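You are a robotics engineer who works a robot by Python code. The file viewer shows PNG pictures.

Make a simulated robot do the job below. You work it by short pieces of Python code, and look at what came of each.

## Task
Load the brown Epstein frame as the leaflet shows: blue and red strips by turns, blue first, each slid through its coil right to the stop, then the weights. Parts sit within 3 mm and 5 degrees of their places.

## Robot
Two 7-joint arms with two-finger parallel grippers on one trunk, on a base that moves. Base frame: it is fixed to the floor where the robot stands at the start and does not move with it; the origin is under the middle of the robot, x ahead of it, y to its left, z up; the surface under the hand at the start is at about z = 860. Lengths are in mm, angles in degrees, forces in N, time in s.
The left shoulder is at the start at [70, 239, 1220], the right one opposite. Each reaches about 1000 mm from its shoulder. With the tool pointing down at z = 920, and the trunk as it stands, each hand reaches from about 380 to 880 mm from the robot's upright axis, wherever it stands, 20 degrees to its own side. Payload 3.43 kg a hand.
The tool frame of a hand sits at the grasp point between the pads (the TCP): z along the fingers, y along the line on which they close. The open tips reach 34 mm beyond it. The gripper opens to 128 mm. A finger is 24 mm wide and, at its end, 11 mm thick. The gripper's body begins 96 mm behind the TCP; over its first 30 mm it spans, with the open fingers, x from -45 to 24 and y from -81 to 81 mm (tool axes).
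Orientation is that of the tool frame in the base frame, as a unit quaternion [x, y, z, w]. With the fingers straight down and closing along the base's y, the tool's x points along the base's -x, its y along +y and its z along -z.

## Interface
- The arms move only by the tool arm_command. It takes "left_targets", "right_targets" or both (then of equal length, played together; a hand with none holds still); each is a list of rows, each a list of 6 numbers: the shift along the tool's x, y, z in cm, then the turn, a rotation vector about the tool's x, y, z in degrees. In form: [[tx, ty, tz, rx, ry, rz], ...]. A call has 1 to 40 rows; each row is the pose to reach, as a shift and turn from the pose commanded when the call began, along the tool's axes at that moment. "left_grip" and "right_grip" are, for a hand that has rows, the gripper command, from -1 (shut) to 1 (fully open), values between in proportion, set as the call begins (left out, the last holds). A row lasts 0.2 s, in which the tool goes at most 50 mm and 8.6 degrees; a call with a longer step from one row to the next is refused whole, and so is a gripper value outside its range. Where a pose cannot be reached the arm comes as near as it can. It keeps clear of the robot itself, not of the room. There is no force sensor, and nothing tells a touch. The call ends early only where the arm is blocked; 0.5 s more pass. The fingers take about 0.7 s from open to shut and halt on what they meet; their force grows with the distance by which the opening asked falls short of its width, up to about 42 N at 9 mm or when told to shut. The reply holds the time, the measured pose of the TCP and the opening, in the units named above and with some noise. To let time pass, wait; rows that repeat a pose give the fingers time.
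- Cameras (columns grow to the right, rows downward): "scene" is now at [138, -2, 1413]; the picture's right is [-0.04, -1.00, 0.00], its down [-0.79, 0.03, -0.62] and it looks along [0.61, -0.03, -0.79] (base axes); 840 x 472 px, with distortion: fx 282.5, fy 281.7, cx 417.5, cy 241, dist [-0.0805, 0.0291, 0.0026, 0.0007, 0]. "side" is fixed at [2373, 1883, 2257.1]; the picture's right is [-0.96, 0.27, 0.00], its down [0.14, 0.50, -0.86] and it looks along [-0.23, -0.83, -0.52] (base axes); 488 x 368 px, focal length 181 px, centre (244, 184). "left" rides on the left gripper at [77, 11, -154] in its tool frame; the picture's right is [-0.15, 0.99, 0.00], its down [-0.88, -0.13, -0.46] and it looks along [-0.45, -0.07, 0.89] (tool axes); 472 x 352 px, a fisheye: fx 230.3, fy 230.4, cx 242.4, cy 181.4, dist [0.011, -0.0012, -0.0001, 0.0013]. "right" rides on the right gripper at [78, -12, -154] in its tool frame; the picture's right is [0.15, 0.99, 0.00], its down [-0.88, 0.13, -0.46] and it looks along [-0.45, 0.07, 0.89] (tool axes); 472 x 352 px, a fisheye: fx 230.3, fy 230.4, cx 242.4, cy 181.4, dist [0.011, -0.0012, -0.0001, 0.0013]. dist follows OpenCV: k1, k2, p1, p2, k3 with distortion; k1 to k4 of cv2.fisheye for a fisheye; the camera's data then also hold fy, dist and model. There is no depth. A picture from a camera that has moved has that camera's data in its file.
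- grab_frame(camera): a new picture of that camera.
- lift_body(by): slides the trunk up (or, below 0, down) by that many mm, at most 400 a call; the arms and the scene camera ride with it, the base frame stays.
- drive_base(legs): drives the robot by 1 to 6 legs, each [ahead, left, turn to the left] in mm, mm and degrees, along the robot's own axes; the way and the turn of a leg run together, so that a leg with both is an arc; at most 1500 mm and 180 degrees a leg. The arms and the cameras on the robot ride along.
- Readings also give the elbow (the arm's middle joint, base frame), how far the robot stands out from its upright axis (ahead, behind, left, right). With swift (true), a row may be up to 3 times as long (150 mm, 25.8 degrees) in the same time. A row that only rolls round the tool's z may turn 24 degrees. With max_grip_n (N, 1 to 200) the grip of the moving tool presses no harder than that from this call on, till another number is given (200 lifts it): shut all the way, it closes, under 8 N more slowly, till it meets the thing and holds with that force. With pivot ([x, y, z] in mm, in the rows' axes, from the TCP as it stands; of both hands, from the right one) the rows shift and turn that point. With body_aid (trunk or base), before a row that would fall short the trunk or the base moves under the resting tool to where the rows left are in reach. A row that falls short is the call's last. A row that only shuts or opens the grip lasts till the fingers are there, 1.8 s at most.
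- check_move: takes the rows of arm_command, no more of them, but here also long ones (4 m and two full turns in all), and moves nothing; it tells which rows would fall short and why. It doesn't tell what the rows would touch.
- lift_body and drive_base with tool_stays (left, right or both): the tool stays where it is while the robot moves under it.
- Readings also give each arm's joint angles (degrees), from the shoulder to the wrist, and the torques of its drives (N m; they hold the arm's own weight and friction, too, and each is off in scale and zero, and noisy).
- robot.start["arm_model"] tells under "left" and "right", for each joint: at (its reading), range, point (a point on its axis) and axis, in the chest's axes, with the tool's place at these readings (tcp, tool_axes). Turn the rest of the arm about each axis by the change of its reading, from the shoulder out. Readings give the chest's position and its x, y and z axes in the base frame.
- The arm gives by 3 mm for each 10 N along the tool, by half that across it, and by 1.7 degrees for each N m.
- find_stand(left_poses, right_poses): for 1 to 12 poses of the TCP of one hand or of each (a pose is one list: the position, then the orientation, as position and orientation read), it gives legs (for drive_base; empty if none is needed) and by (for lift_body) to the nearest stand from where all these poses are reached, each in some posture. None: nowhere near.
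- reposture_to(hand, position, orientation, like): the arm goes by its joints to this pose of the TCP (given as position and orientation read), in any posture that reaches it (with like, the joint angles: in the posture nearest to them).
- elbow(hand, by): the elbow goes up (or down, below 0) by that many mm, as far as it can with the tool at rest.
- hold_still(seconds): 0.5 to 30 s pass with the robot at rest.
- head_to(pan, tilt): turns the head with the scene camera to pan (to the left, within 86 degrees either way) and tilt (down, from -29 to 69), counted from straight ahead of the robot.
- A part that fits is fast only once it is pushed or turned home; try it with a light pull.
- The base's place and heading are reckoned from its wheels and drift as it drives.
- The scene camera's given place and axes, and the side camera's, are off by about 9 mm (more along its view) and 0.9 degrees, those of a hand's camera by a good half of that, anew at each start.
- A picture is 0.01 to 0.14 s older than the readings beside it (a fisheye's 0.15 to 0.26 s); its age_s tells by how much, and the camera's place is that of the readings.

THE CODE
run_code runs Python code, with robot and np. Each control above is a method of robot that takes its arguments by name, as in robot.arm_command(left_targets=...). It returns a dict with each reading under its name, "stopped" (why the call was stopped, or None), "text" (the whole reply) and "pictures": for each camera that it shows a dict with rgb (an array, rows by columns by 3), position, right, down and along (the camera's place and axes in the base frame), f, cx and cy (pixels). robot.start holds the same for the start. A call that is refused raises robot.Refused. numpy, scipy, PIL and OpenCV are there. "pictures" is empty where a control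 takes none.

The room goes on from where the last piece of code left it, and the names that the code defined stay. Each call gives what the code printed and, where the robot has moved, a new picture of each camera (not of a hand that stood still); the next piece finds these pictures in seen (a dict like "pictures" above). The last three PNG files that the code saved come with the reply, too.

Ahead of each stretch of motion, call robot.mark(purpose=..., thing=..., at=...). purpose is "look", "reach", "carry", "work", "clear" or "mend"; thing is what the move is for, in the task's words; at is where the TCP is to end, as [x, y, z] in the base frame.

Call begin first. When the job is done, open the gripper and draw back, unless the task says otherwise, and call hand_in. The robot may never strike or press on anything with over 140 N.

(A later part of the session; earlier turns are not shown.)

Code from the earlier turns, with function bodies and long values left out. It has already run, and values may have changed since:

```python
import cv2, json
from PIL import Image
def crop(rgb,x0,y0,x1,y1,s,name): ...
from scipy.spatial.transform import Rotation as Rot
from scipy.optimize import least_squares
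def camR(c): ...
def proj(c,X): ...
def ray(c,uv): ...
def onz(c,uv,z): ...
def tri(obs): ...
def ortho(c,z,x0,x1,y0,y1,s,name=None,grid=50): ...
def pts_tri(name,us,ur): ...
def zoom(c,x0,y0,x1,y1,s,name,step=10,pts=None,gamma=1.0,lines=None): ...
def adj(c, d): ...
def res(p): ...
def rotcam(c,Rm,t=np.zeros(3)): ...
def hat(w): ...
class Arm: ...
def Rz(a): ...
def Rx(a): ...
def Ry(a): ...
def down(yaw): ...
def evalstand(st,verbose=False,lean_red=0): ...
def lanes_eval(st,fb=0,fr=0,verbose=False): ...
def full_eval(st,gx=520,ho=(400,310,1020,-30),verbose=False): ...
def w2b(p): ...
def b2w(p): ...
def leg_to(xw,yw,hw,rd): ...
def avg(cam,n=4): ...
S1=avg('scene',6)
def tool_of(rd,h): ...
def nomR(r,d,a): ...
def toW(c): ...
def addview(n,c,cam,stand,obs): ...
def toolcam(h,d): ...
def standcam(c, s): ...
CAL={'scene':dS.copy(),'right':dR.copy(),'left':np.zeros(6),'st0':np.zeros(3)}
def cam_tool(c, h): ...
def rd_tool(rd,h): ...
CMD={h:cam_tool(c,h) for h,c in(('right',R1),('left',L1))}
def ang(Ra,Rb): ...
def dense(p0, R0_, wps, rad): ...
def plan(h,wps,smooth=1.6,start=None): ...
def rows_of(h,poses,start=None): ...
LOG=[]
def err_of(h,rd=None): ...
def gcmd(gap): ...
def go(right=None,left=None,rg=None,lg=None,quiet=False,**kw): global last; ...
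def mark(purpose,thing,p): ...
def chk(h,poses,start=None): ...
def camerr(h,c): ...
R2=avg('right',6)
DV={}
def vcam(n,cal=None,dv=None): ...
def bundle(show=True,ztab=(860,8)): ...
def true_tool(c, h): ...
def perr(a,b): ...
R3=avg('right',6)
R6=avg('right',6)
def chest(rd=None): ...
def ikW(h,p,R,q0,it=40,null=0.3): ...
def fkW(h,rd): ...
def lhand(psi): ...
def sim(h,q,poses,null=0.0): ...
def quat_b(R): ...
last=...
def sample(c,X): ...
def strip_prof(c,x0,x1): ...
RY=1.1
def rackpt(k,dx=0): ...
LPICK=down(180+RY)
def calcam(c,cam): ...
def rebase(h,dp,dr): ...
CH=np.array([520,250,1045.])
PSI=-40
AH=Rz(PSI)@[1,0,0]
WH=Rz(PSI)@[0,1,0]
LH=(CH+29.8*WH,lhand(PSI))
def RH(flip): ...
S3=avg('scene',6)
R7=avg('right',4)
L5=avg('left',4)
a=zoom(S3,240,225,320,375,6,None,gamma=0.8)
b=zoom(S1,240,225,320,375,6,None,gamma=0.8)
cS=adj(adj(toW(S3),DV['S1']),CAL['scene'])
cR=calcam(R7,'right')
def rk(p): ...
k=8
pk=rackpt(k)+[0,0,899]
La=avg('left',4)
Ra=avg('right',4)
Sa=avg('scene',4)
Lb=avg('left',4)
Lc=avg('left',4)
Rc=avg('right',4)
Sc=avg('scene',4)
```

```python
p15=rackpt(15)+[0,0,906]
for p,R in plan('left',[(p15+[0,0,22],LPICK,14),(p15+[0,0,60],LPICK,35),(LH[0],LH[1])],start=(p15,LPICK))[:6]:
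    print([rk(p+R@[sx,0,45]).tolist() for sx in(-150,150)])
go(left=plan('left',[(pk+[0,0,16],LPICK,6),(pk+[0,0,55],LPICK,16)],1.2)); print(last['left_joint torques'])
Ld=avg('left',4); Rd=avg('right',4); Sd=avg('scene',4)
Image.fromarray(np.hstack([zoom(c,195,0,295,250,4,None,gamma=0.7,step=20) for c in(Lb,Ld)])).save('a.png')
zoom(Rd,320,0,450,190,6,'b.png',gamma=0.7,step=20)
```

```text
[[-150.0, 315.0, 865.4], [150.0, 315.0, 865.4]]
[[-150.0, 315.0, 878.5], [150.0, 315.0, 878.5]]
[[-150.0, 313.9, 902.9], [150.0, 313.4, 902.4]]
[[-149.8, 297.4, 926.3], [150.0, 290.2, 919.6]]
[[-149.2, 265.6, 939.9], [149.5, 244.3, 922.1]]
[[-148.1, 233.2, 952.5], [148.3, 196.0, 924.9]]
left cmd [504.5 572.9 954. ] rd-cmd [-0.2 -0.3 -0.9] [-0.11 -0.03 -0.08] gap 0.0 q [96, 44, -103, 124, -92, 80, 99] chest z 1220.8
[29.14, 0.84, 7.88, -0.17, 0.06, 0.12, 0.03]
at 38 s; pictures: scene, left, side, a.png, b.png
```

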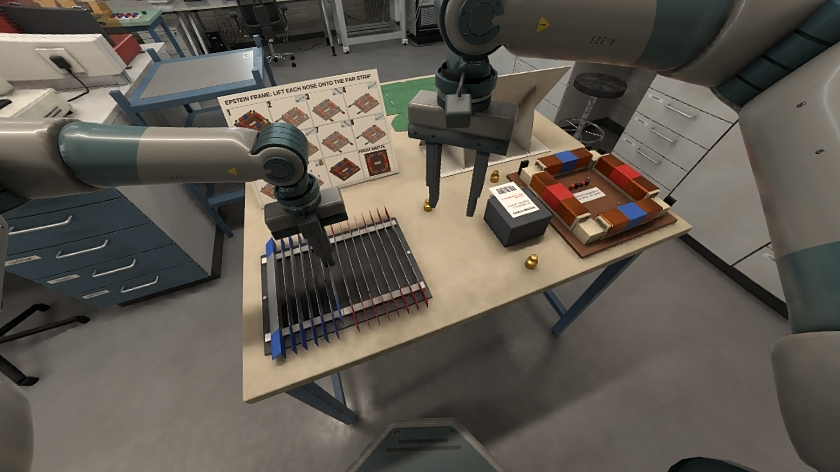

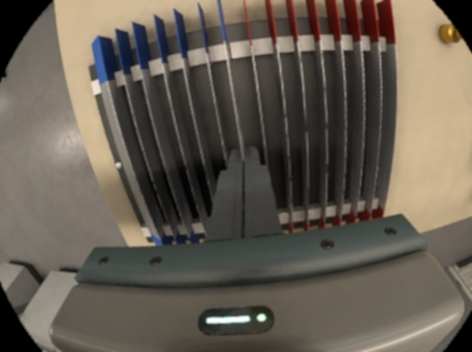

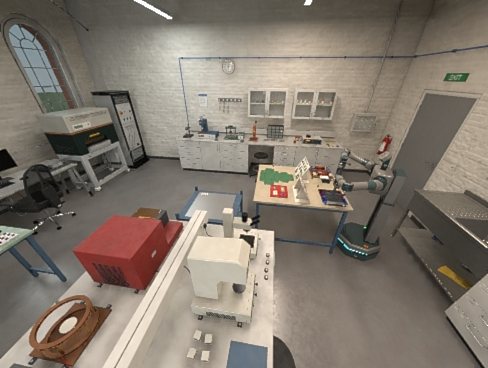

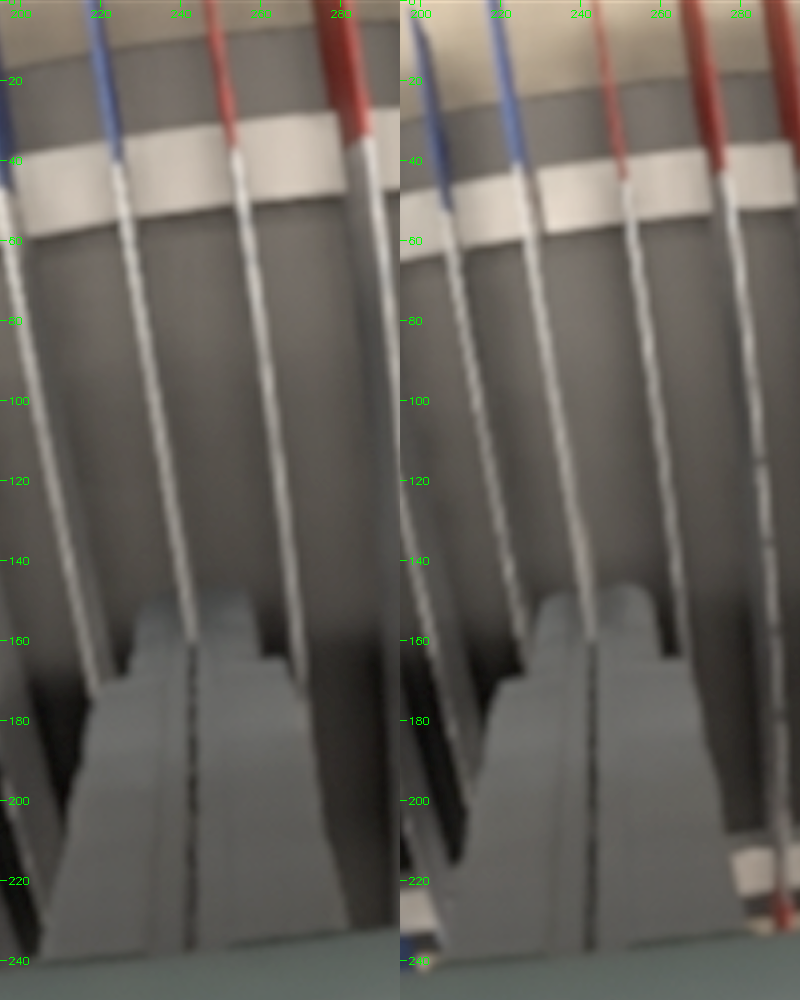

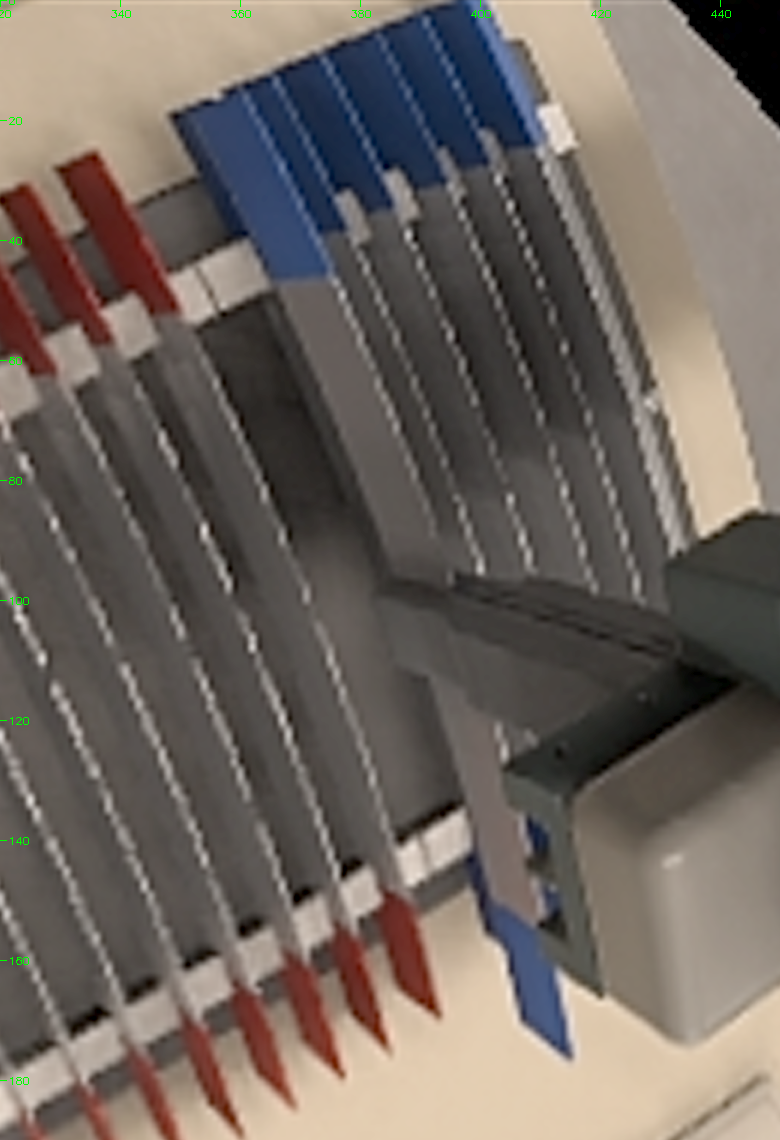

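```python
LH=(CH+22.8*WH,lhand(PSI))
go(left=plan('left',[(pk+[0,0,95],LPICK,22),(LH[0],LH[1],25)],2.5))
Le=avg('left',4); Re=avg('right',6); Se=avg('scene',4)
zoom(Re,160,100,330,270,6,'a.png',gamma=0.8); zoom(Le,160,0,330,250,4,'b.png',gamma=0.8); zoom(Se,400,120,520,260,7,'c.png',gamma=0.8)
```

```text
left cmd [ 534.7  267.5 1045. ] rd-cmd [ 0.1 -1.   0.1] [-0.1  -0.15 -0.19] gap 0.0 q [60, 17, -60, 70, -37, 69, 7] chest z 1220.3
at 42 s; pictures: scene, left, side, a.png, b.png, c.png
```

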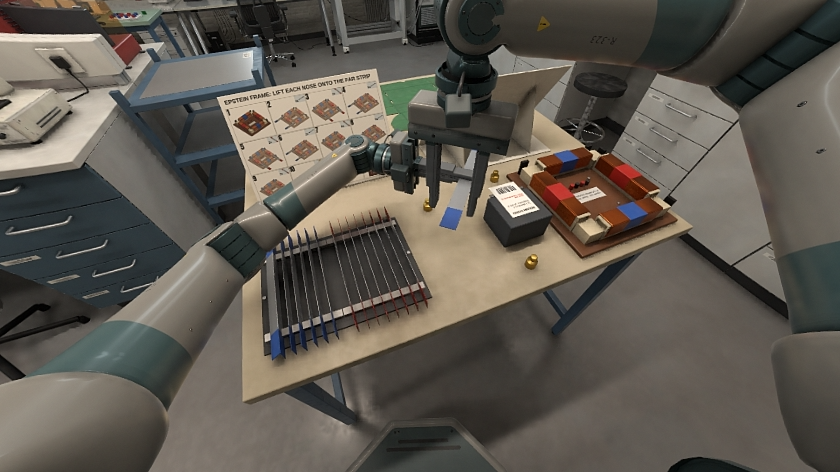

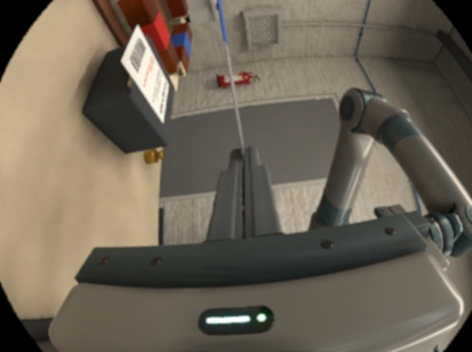

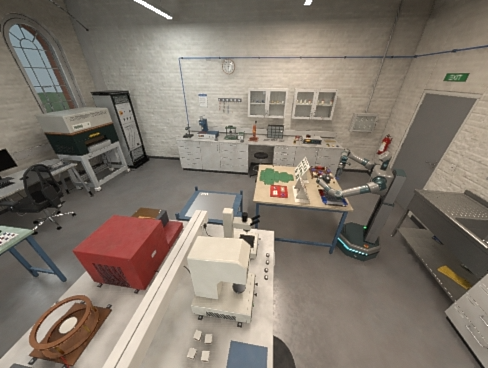

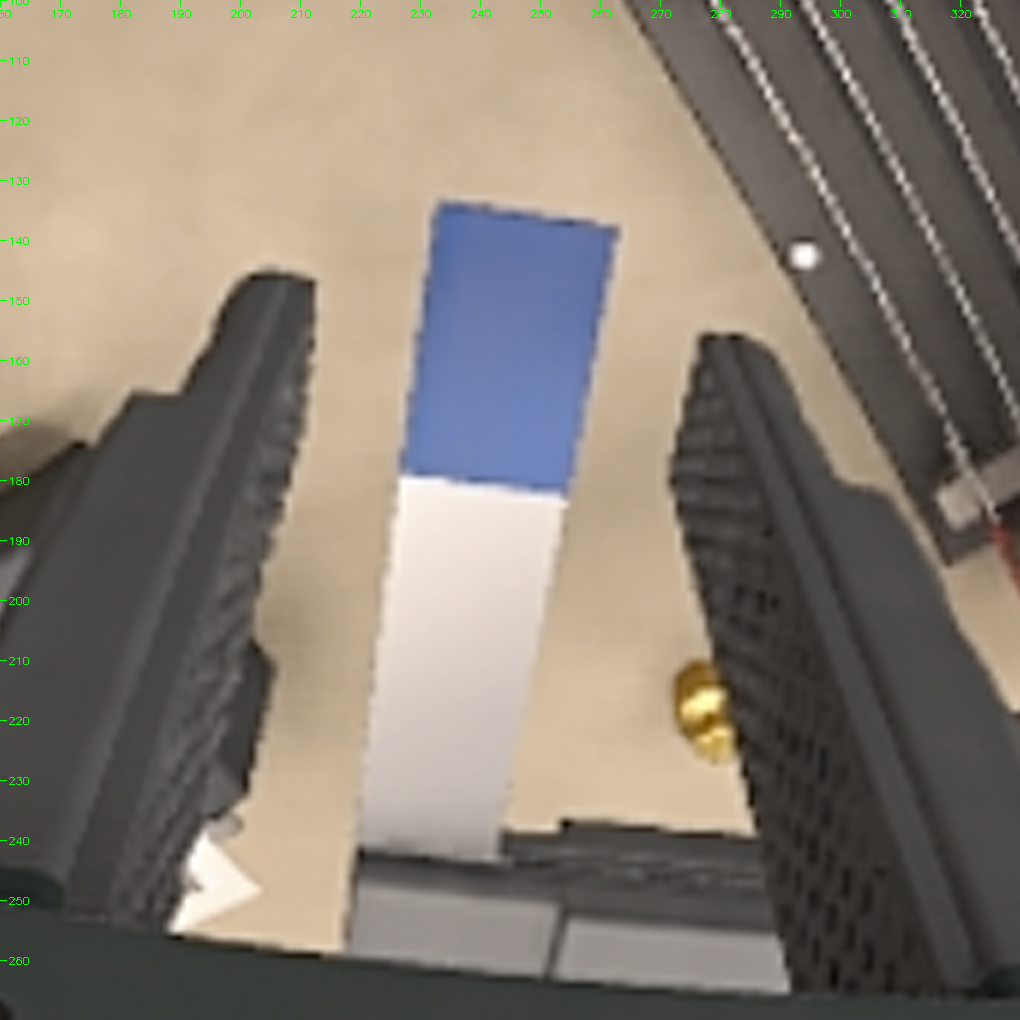

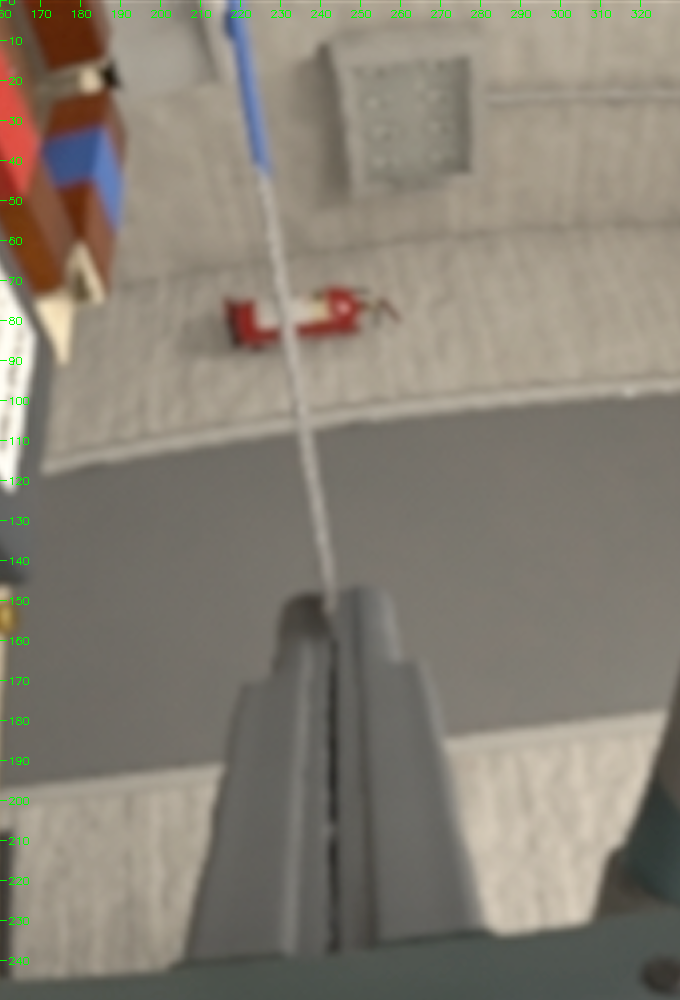

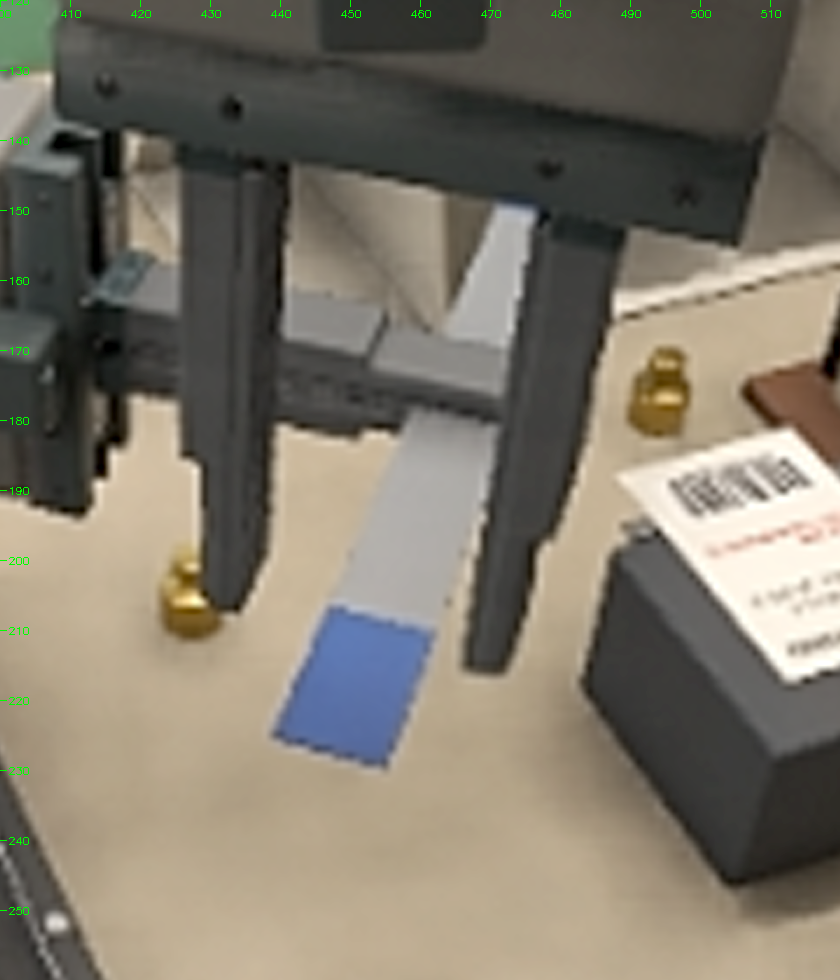

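```python
from scipy.ndimage import map_coordinates, gaussian_filter1d
def lin(c):
    if '_lin' not in c: c['_lin']=c['rgb'].astype(np.float32)
    return c['_lin']
def find_edges(c,Xs,Ts,rng=2.5,minc=8,mask=None):
    # Xs: points on an edge, Ts: directions; gives the edge's pixel, normal and strength
    u=proj(c,Xs); t=proj(c,Xs+0.5*Ts)-u; t/=np.linalg.norm(t,axis=1)[:,None]+1e-12; n=np.stack([-t[:,1],t[:,0]],1)
    s=np.arange(-rng-1.5,rng+1.5001,0.25); im=lin(c); H,Wd=im.shape[:2]
    pr=0
    for a in(-1,0,1):
        q=u[:,None]+s[None,:,None]*n[:,None]+a*t[:,None]
        pr=pr+np.stack([map_coordinates(im[...,ch],[q[...,1],q[...,0]],order=1,mode='nearest') for ch in range(3)],-1)/3
    g=np.linalg.norm(gaussian_filter1d(pr,2.0,axis=1,order=1,mode='nearest'),axis=2)*4
    g2=g*np.exp(-0.5*(s/(1.5*rng))**2); g2[:,np.abs(s)>rng]=0
    i=np.clip(g2.argmax(1),1,len(s)-2); r=np.arange(len(u)); a,b,cc=g[r,i-1],g[r,i],g[r,i+1]
    den=a-2*b+cc; d=np.where(den<-1e-6,0.5*(a-cc)/np.minimum(den,-1e-6),9)
    ok=(b>minc)&(np.abs(d)<1.5)&(u[:,0]>4)&(u[:,0]<Wd-5)&(u[:,1]>4)&(u[:,1]<H-5)
    if mask is not None:
        ui=np.clip(np.round(u).astype(int),0,[Wd-1,H-1]); ok&=mask[ui[:,1],ui[:,0]]
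    return u+(s[i]+0.25*np.clip(d,-1,1))[:,None]*n,n,b,ok
def segpts(segs,step):
    X=[];T=[];K=[]
    for j,(a,b) in enumerate(segs):
        a=np.array(a,float);b=np.array(b,float);L=np.linalg.norm(b-a); n=max(2,int(L/step))
        for f in (np.arange(n)+.5)/n: X.append(a+(b-a)*f);T.append((b-a)/L);K.append(j)
    return np.array(X),np.array(T),np.array(K)
def boxhit(o,X,boxes,eps=0.6):
    # boxes: (centre,R,half); True where the sight line from o to X is blocked
    d=X-o; L=np.linalg.norm(d,axis=1); d=d/L[:,None]; hit=np.zeros(len(X),bool)
    for cc,R,hf in boxes:
        oo=R.T@(o-cc); dd=d@R; dd=np.where(np.abs(dd)<1e-9,1e-9,dd)
        t1=(-hf-oo)/dd; t2=(hf-oo)/dd; tn=np.minimum(t1,t2).max(1); tf=np.maximum(t1,t2).min(1)
        hit|=(tn<tf)&(tn<L-eps)&(tf>0)
    return hit
def handboxes(p,R,gap,m=2.5):
    B=[]
    for s in(-1,1):
        B.append((p+R@[0,s*(gap/2+5.5),13],R,np.array([12+m,5.5+m,21+m])))
        B.append((p+R@[0,s*(gap/2+8.5),-52],R,np.array([14+m,8.5+m,44+m])))
    B.append((p+R@[-10.5,0,-111],R,np.array([34.5+m,81+m,15+m])))
    return B
def fishmask(h):
    m=np.zeros((352,472),np.uint8); cv2.circle(m,(242,181),250,1,-1)
    poly={'right':[(0,255),(38,255),(55,225),(150,243),(240,255),(330,261),(415,256),(472,290),(472,352),(0,352)],
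          'left':[(0,290),(75,270),(88,240),(160,240),(240,233),(330,221),(405,205),(472,215),(472,352),(0,352)]}[h]
    cv2.fillPoly(m,[np.array(poly)],0); return m>0
FM={h:fishmask(h) for h in('left','right')}
def pose6(p0,R0_,d): return p0+R0_@d[:3],R0_@Rot.from_rotvec(np.radians(d[3:6])).as_matrix()
SSEG=[((2,15,0),(298,15,0)),((2,-15,0),(298,-15,0)),((0,-13,0),(0,13,0)),((50,-13,0),(50,13,0)),((250,-13,0),(250,13,0)),((300,-13,0),(300,13,0))]
def fit_strip(views,p0,R0_,prior=(5,5,5,1,1,1.5),show=None,rngs=(6,3,1.5)):
    # strip frame: origin at tail centre on the top face, x to the nose, z up. views: (cam, boxes, mask, weight)
    Xm,Tm,K=segpts(SSEG,2.5); d=np.zeros(6)
    for rng in rngs:
        p,R=pose6(p0,R0_,d); X=p+Xm@R.T; ob=[]
        for c,B,m,w in views:
            e,n,b,ok=find_edges(c,X,Tm@R.T,rng,6,m); ok&=~boxhit(c['position'],X,B); ob.append((c,Xm[ok],e[ok],n[ok],w))
        def res(d):
            p,R=pose6(p0,R0_,d)
            return np.concatenate([w*((proj(c,p+X@R.T)-e)*n).sum(1)/0.3 for c,X,e,n,w in ob]+[d/np.array(prior)*3])
        sol=least_squares(res,d,loss='cauchy' if rng<4 else 'soft_l1'); d=sol.x
    if show:
        ims=[]
        for c,X,e,n,w in ob:
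            lo=e.min(0)-12; hi=e.max(0)+12; s=min(700/(hi[1]-lo[1]),600/(hi[0]-lo[0])); p,R=pose6(p0,R0_,d)
            im=zoom(c,lo[0],lo[1],hi[0],hi[1],s,None,step=0,pts=proj(c,p+X@R.T)); o=np.zeros((700,im.shape[1],3),np.uint8); o[:im.shape[0]]=im[:700]; ims.append(o)
        Image.fromarray(np.hstack(ims)).save(show)
    return pose6(p0,R0_,d),d,[len(o[1]) for o in ob],np.median(np.abs(sol.fun))*0.3
def handcam(c,h,pose):
    # calibrated hand camera for a given tool pose
    tc=toolcam(h,CAL[h]); o=dict(c); o['position']=pose[0]+pose[1]@tc['position']; o['right'],o['down'],o['along']=(pose[1]@camR(tc)).T; return o
def stripframe(center,psi): return center+Rz(psi)@[-150,0,0.6],Rz(psi)
cr=handcam(Re,'right',CMD['right']); B=handboxes(*CMD['right'],52)+handboxes(*CMD['left'],1)
st,d,n,e=fit_strip([(cr,B,FM['right'],1)],*stripframe(CH,PSI),show='a.png'); print(d.round(2),n,e)
cs=calcam(Se,'scene')
st2,d,n,e=fit_strip([(cs,B,None,1)],*stripframe(CH,PSI),show='b.png'); print(d.round(2),n,e)
st3,d,n,e=fit_strip([(cr,B,FM['right'],1),(cs,B,None,1)],*stripframe(CH,PSI),show='c.png'); print(d.round(2),n,e)
print(camerr('right',Re),camerr('left',Le))
```

```text
[-1.6   3.18 -3.35 -0.01  0.17  0.3 ] [127] 0.2073319167060529
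[-3.4   0.96 -0.02  0.04 -0.5  -0.07] [122] 0.08640449162975594
[ 1.79  2.87 -6.39  0.31  3.42  0.72] [117, 130] 0.3009704921776727
(array([ 1.51,  0.33, -0.75]), array([-0.015, -0.121, -0.165])) (array([-0.58, -1.14, -0.19]), array([-0.136, -0.163, -0.107]))
at 42 s; pictures: a.png, b.png, c.png
```

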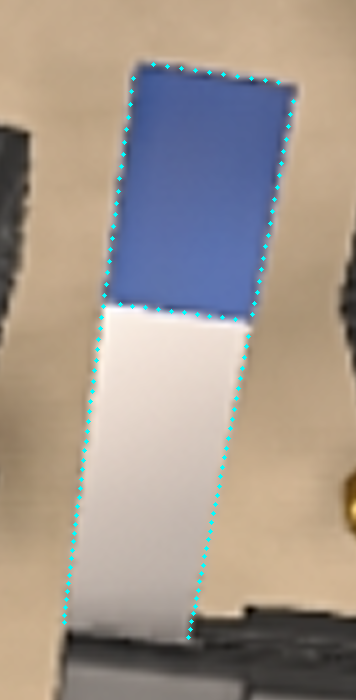

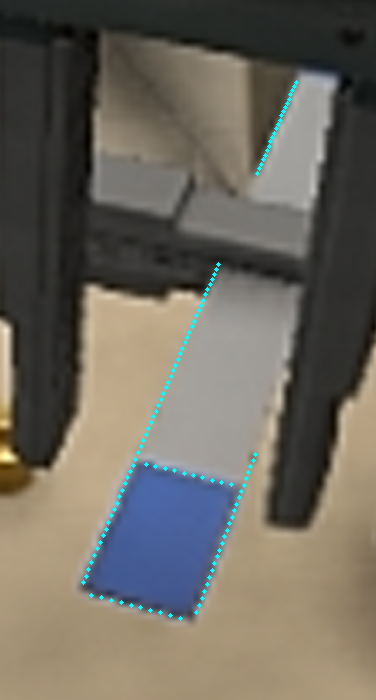

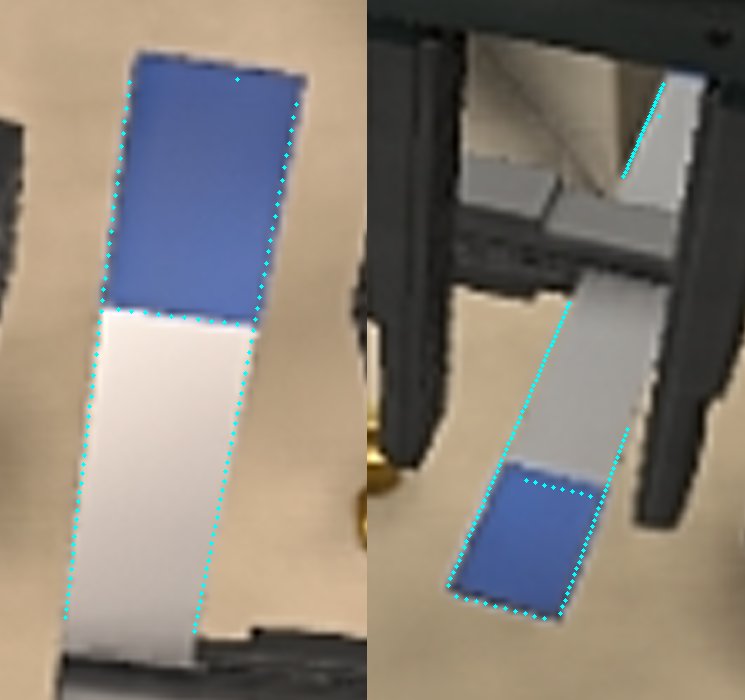

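```python
def boxlines(c,cc,R,hf,n=12):
    L=[]
    for ax in range(3):
        o=[a for a in range(3) if a!=ax]
        for s1 in(-1,1):
            for s2 in(-1,1):
                q=np.zeros((n,3)); q[:,ax]=np.linspace(-hf[ax],hf[ax],n); q[:,o[0]]=s1*hf[o[0]]; q[:,o[1]]=s2*hf[o[1]]
                L.append(proj(c,cc+q@R.T))
    return L
def striplines(c,p,R): return [proj(c,p+np.linspace(a,b,20)@R.T) for a,b in SSEG]
Bl=handboxes(*CMD['left'],1,0); Br=handboxes(*CMD['right'],51.8,0)
zoom(Re,195,120,300,270,7,'a.png',gamma=0.6,lines=sum([boxlines(cr,*b) for b in (Bl[0],Bl[2],Br[0],Br[2])],[])+striplines(cr,*stripframe(CH,PSI)))
zoom(Se,415,140,495,240,11,'b.png',gamma=0.6,lines=sum([boxlines(cs,*b) for b in (Bl[0],Bl[2],Br[0],Br[2])],[])+striplines(cs,*stripframe(CH,PSI)))
Image.fromarray(np.hstack([zoom(c,210,0,265,180,6,None,gamma=0.7,step=10) for c in(Lb,Lc,Ld,Le)])).save('c.png')
```

```text
at 42 s; pictures: a.png, b.png, c.png
```

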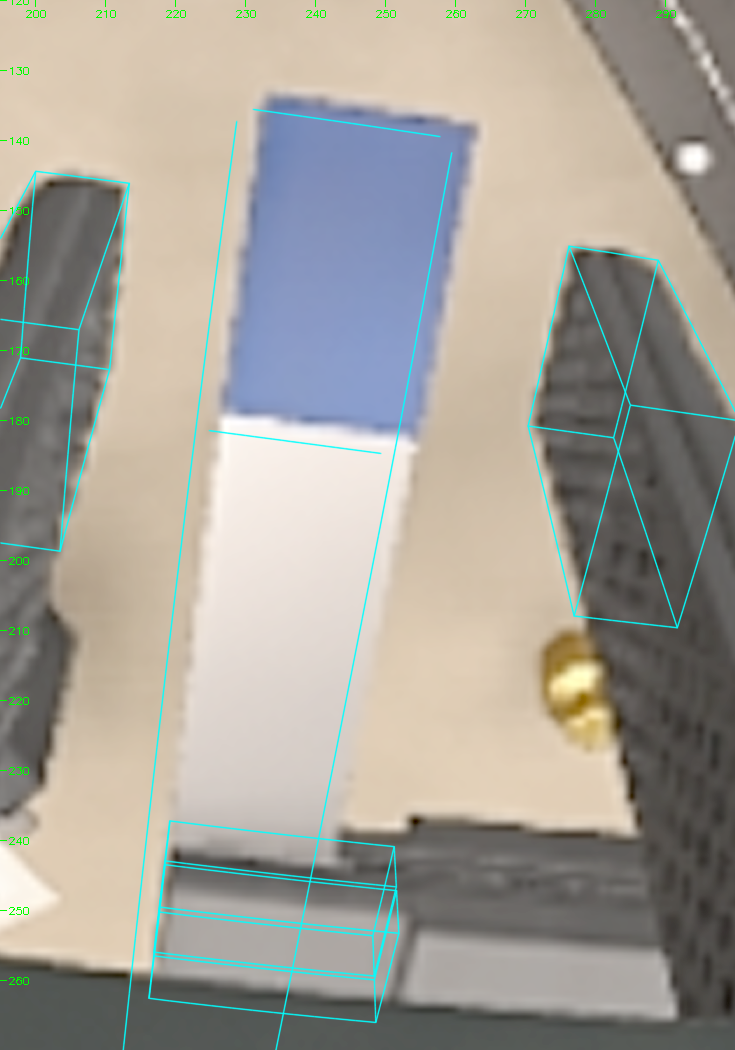

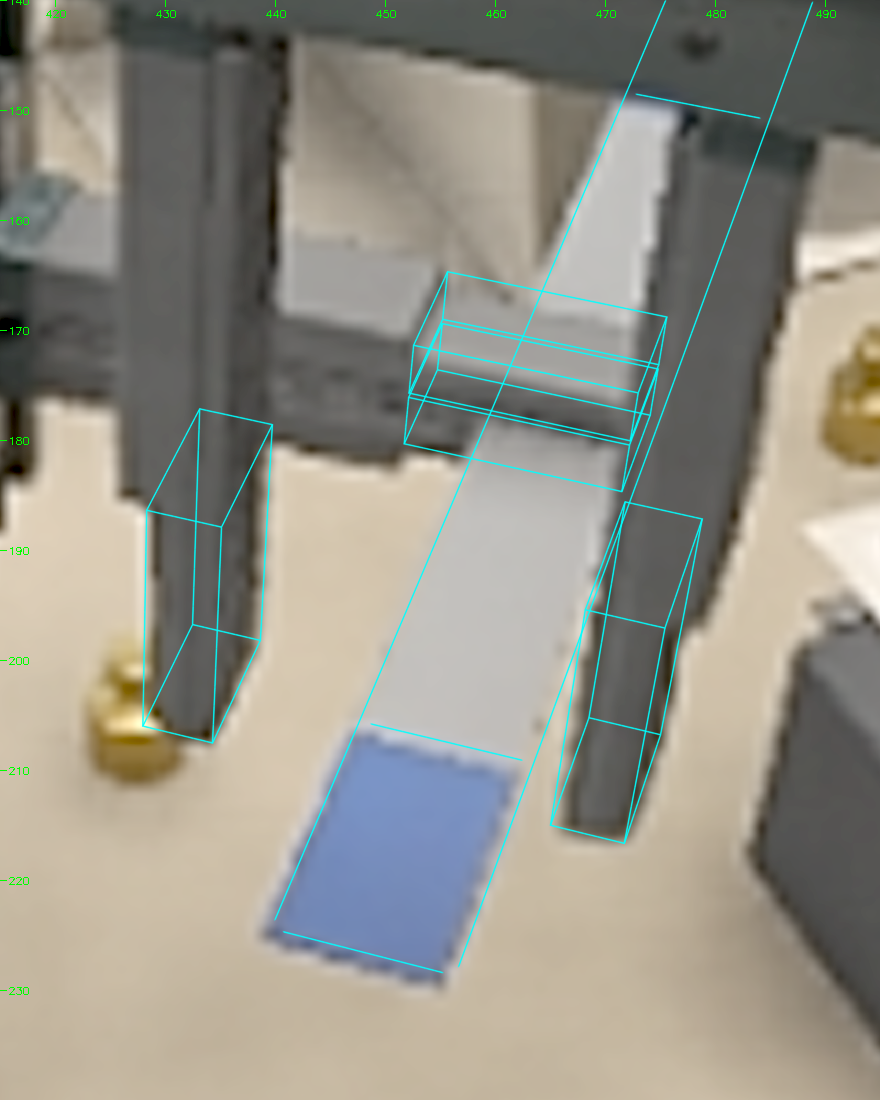

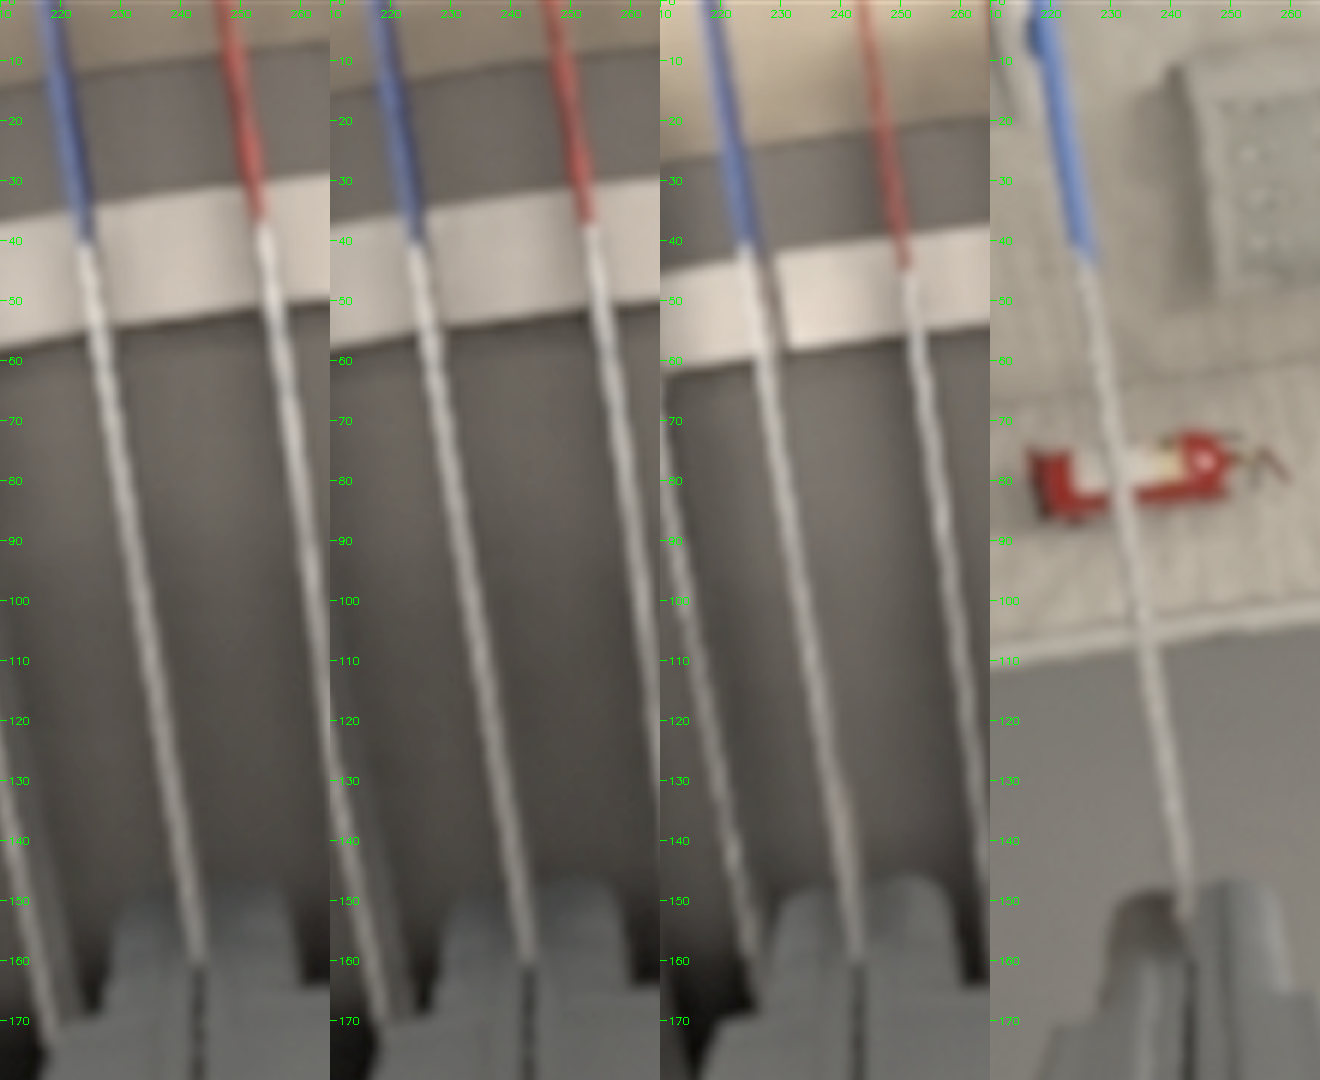

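```python
def tipsegs(gap):
    S=[]
    for s in(-1,1):
        y=s*gap/2
        S+=[((-9,y,34),(9,y,34)),((-12,y,31),(-12,y,5))]
    return S
tc=toolcam('right',CAL['right']); ims=[]
for c,gap in((R2,127.8),(R6,128),(R7,51.8),(Re,51.8)):
    cc=dict(tc); cc['rgb']=c['rgb']; cc.pop('_lin',None)
    X,T,K=segpts(tipsegs(gap),1.5); e,n,b,ok=find_edges(cc,X,T,2.5,6)
    out=[]
    for j in range(4):
        m=ok&(K==j)
        if m.sum()>2:
            P3=onz(cc,e[m],34) if j%2==0 else None
            if j%2==0: out.append(('y',j,m.sum(),P3[:,1].mean().round(2),P3[:,1].std().round(2)))
            else:
                d=ray(cc,e[m]); t=(X[m,1]-cc['position'][1])/d[:,1]; P3=cc['position']+d*t[:,None]; out.append(('x',j,m.sum(),P3[:,0].mean().round(2)))
    print(gap,out)
    ims.append(zoom(c,140,130,340,210,6,None,pts=e[ok],gamma=0.6,step=0))
Image.fromarray(np.vstack([ims[1],ims[2]])).save('a.png')
```

```text
127.8 [('y', 0, np.int64(12), np.float64(-63.94), np.float64(0.06)), ('x', 1, np.int64(17), np.float64(-11.38)), ('y', 2, np.int64(12), np.float64(64.15), np.float64(0.08)), ('x', 3, np.int64(17), np.float64(-10.73))]
128 [('y', 0, np.int64(12), np.float64(-63.94), np.float64(0.03)), ('x', 1, np.int64(17), np.float64(-12.0)), ('y', 2, np.int64(12), np.float64(64.13), np.float64(0.08)), ('x', 3, np.int64(17), np.float64(-10.85))]
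51.8 [('y', 0, np.int64(12), np.float64(-25.96), np.float64(0.16)), ('x', 1, np.int64(17), np.float64(-10.93)), ('y', 2, np.int64(12), np.float64(26.26), np.float64(0.12)), ('x', 3, np.int64(17), np.float64(-9.77))]
51.8 [('y', 0, np.int64(12), np.float64(-25.94), np.float64(0.16)), ('x', 1, np.int64(17), np.float64(-10.91)), ('y', 2, np.int64(12), np.float64(26.26), np.float64(0.13)), ('x', 3, np.int64(17), np.float64(-9.78))]
at 42 s; pictures: a.png
```

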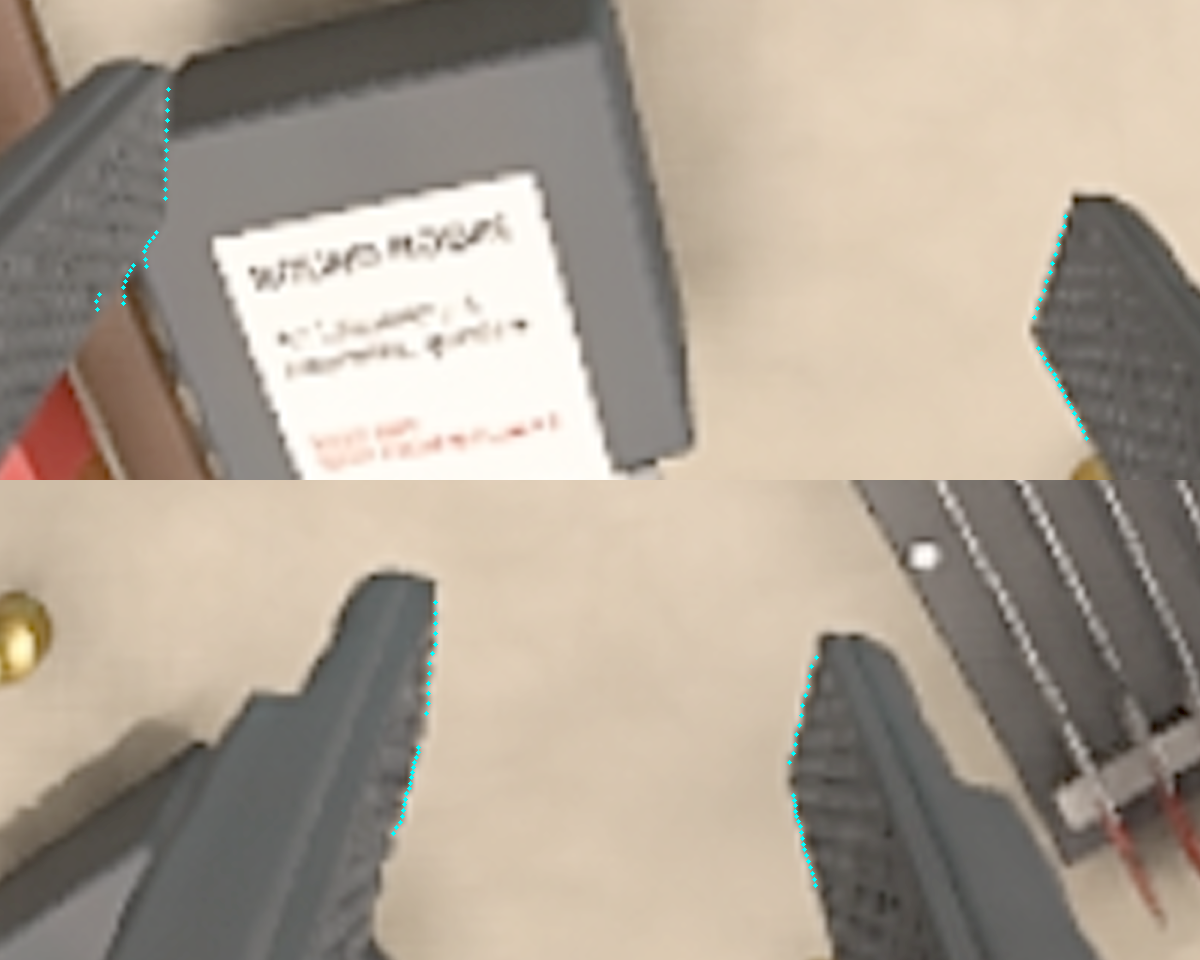

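```python
tp=RH(0)[0]-2.3*AH+3.2*WH+[0,0,-1]
mark('reach','blue strip 1, by its edges',tp)
go(right=plan('right',[(tp,down(PSI+0.3),16)],1.3))
Rf=avg('right',6); Sf=avg('scene',4)
cr=handcam(Rf,'right',CMD['right']); B=handboxes(*CMD['right'],52)+handboxes(*CMD['left'],1)
def intool(st,pose):
    p,R=pose; return (R.T@(st[0]-p)).round(2),np.degrees(Rot.from_matrix(np.diag([-1.,1,-1]).T@R.T@st[1]).as_rotvec()).round(2)
st,d,n,e=fit_strip([(cr,B,FM['right'],1)],*stripframe(CH,PSI),show='a.png',prior=(5,5,5,.5,.5,1.5)); print(d.round(2),n,e,intool(st,CMD['right']))
zoom(Rf,180,110,310,270,6,'b.png',gamma=0.7); zoom(Sf,410,170,490,260,10,'c.png',gamma=0.7)
```

```text
right cmd [ 414.6  342.6 1071. ] rd-cmd [ 1.5 -0.5  1.2] [-0.02 -0.11  0.04] gap 51.8 q [100, 25, -87, 118, -79, 92, -65] chest z 1220.3
[ 0.54  3.38 -4.26 -0.02 -0.04  0.2 ] [100] 0.17790440256844112 (array([ 9.15,  0.23, 29.66]), array([-0.02, -0.04, -0.1 ]))
at 43 s; pictures: scene, right, side, a.png, b.png, c.png
```

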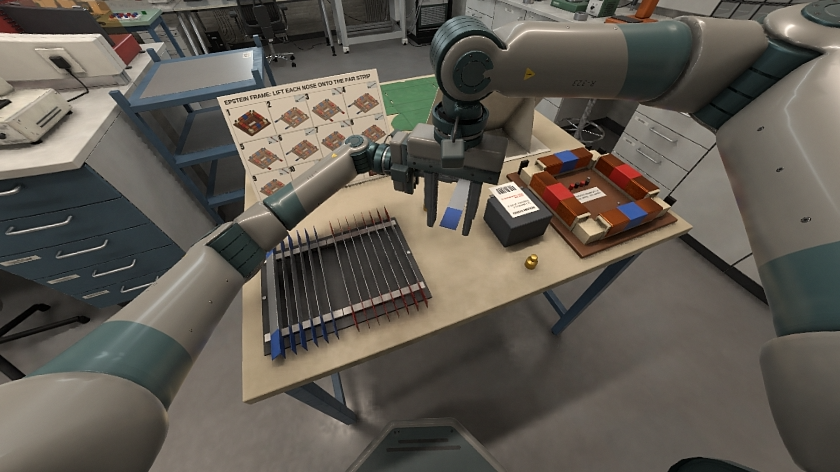

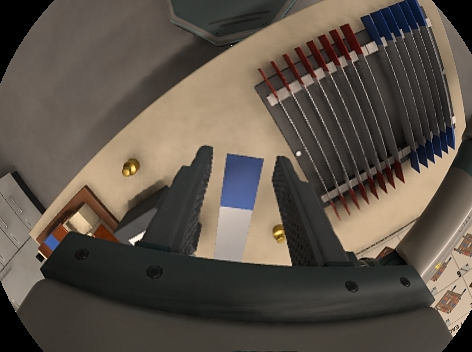

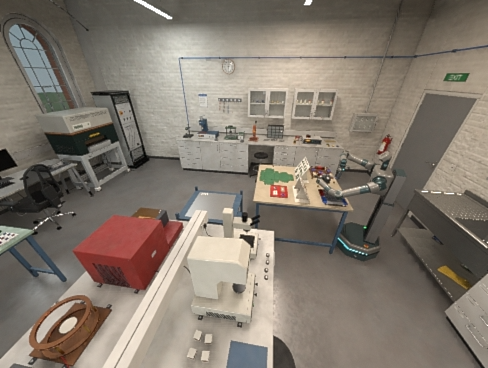

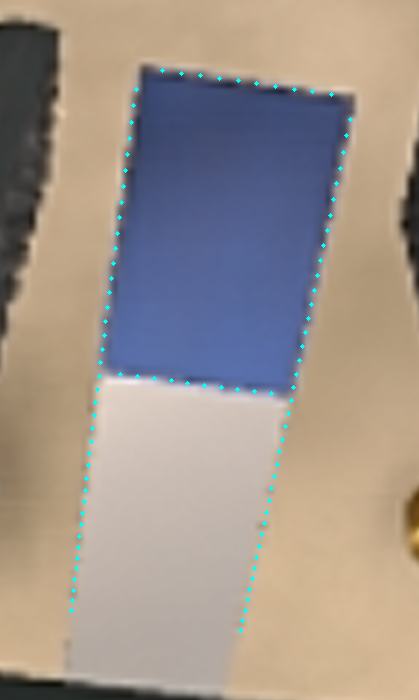

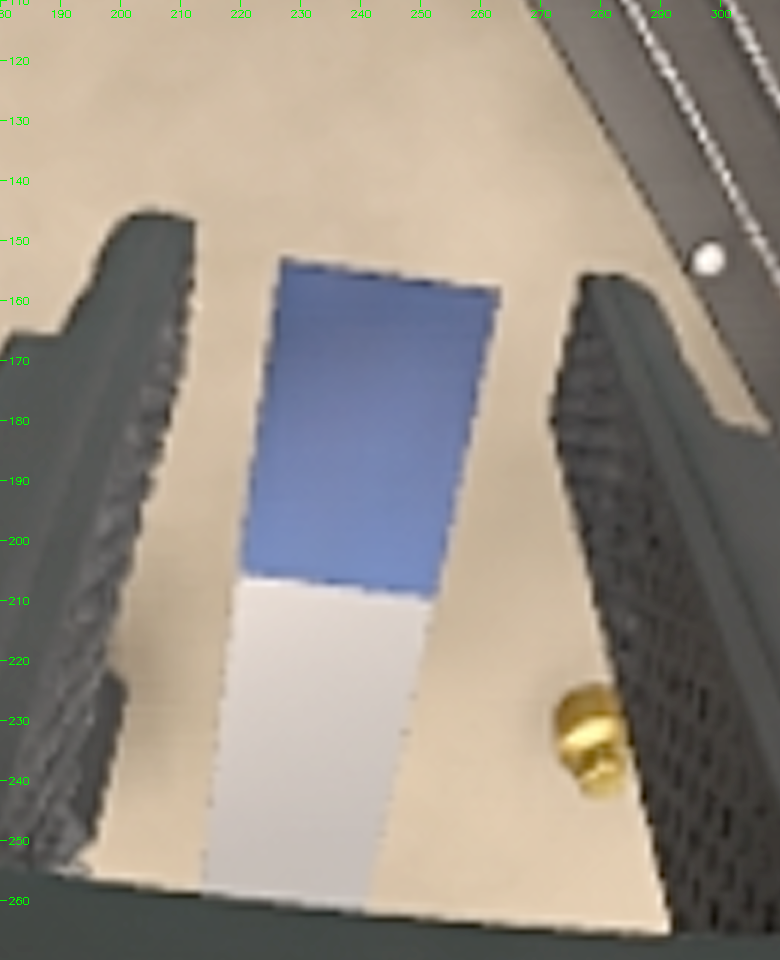

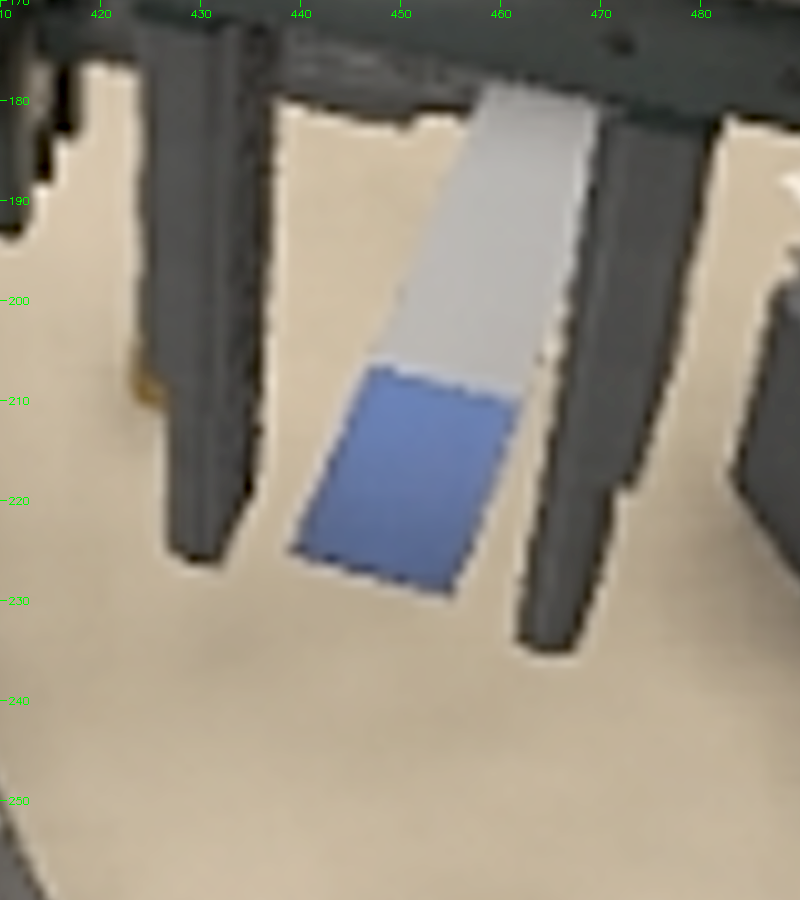

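```python
tp2=tp+1.5*AH+[0,0,-2]
go(right=[(tp2,down(PSI+0.2))]*3,rg=0)
Rg=avg('right',6)
print(last['right_joint torques'],last['left_joint torques'])
mark('clear','blue strip 1 (left hand lets go)',LH[0]+70*WH)
go(left=[CMD['left']]*2,lg=22)
Rh=avg('right',6); Lh=avg('left',4); Sh=avg('scene',4)
for c in(Rg,Rh):
    cr=handcam(c,'right',CMD['right']); B=handboxes(*CMD['right'],29,1)+handboxes(*CMD['left'],1)
    st,d,n,e=fit_strip([(cr,B,FM['right'],1)],*stripframe(CH+3*WH+[0,0,-3],PSI),prior=(5,5,5,.5,3,1.5)); print(d.round(2),n,e,intool(st,CMD['right']))
Image.fromarray(np.hstack([zoom(c,200,130,290,270,6,None,gamma=0.7) for c in(Rg,Rh)])).save('a.png')
Image.fromarray(np.hstack([zoom(c,190,0,290,250,4,None,gamma=0.7) for c in(Le,Lh)])).save('b.png')
```

```text
right cmd [ 415.7  341.7 1069. ] rd-cmd [0.3 0.7 2.5] [-0.14 -0.21  0.24] gap 29.0 q [100, 25, -87, 118, -79, 92, -66] chest z 1220.3
[22.12, -2.61, 7.58, -1.71, -0.64, 0.13, 0.07] [36.71, 0.65, 7.22, 8.33, 1.67, 0.49, 0.04]
left cmd [ 534.7  267.5 1045. ] rd-cmd [-0.1 -0.6 -0.1] [-0.1  -0.15  0.03] gap 21.9 q [60, 17, -60, 70, -37, 69, 7] chest z 1220.3
[ 0.83 -0.08 -0.38 -0.01  0.78  0.04] [52] 0.1588876691748436 (array([10.37, -0.24, 26.78]), array([-0.01,  0.78, -0.16]))
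[ 0.89 -0.12 -0.55 -0.01  0.65  0.14] [52] 0.17581594957402932 (array([10.32, -0.29, 26.95]), array([-0.  ,  0.65, -0.06]))
at 45 s; pictures: scene, right, left, side, a.png, b.png
```

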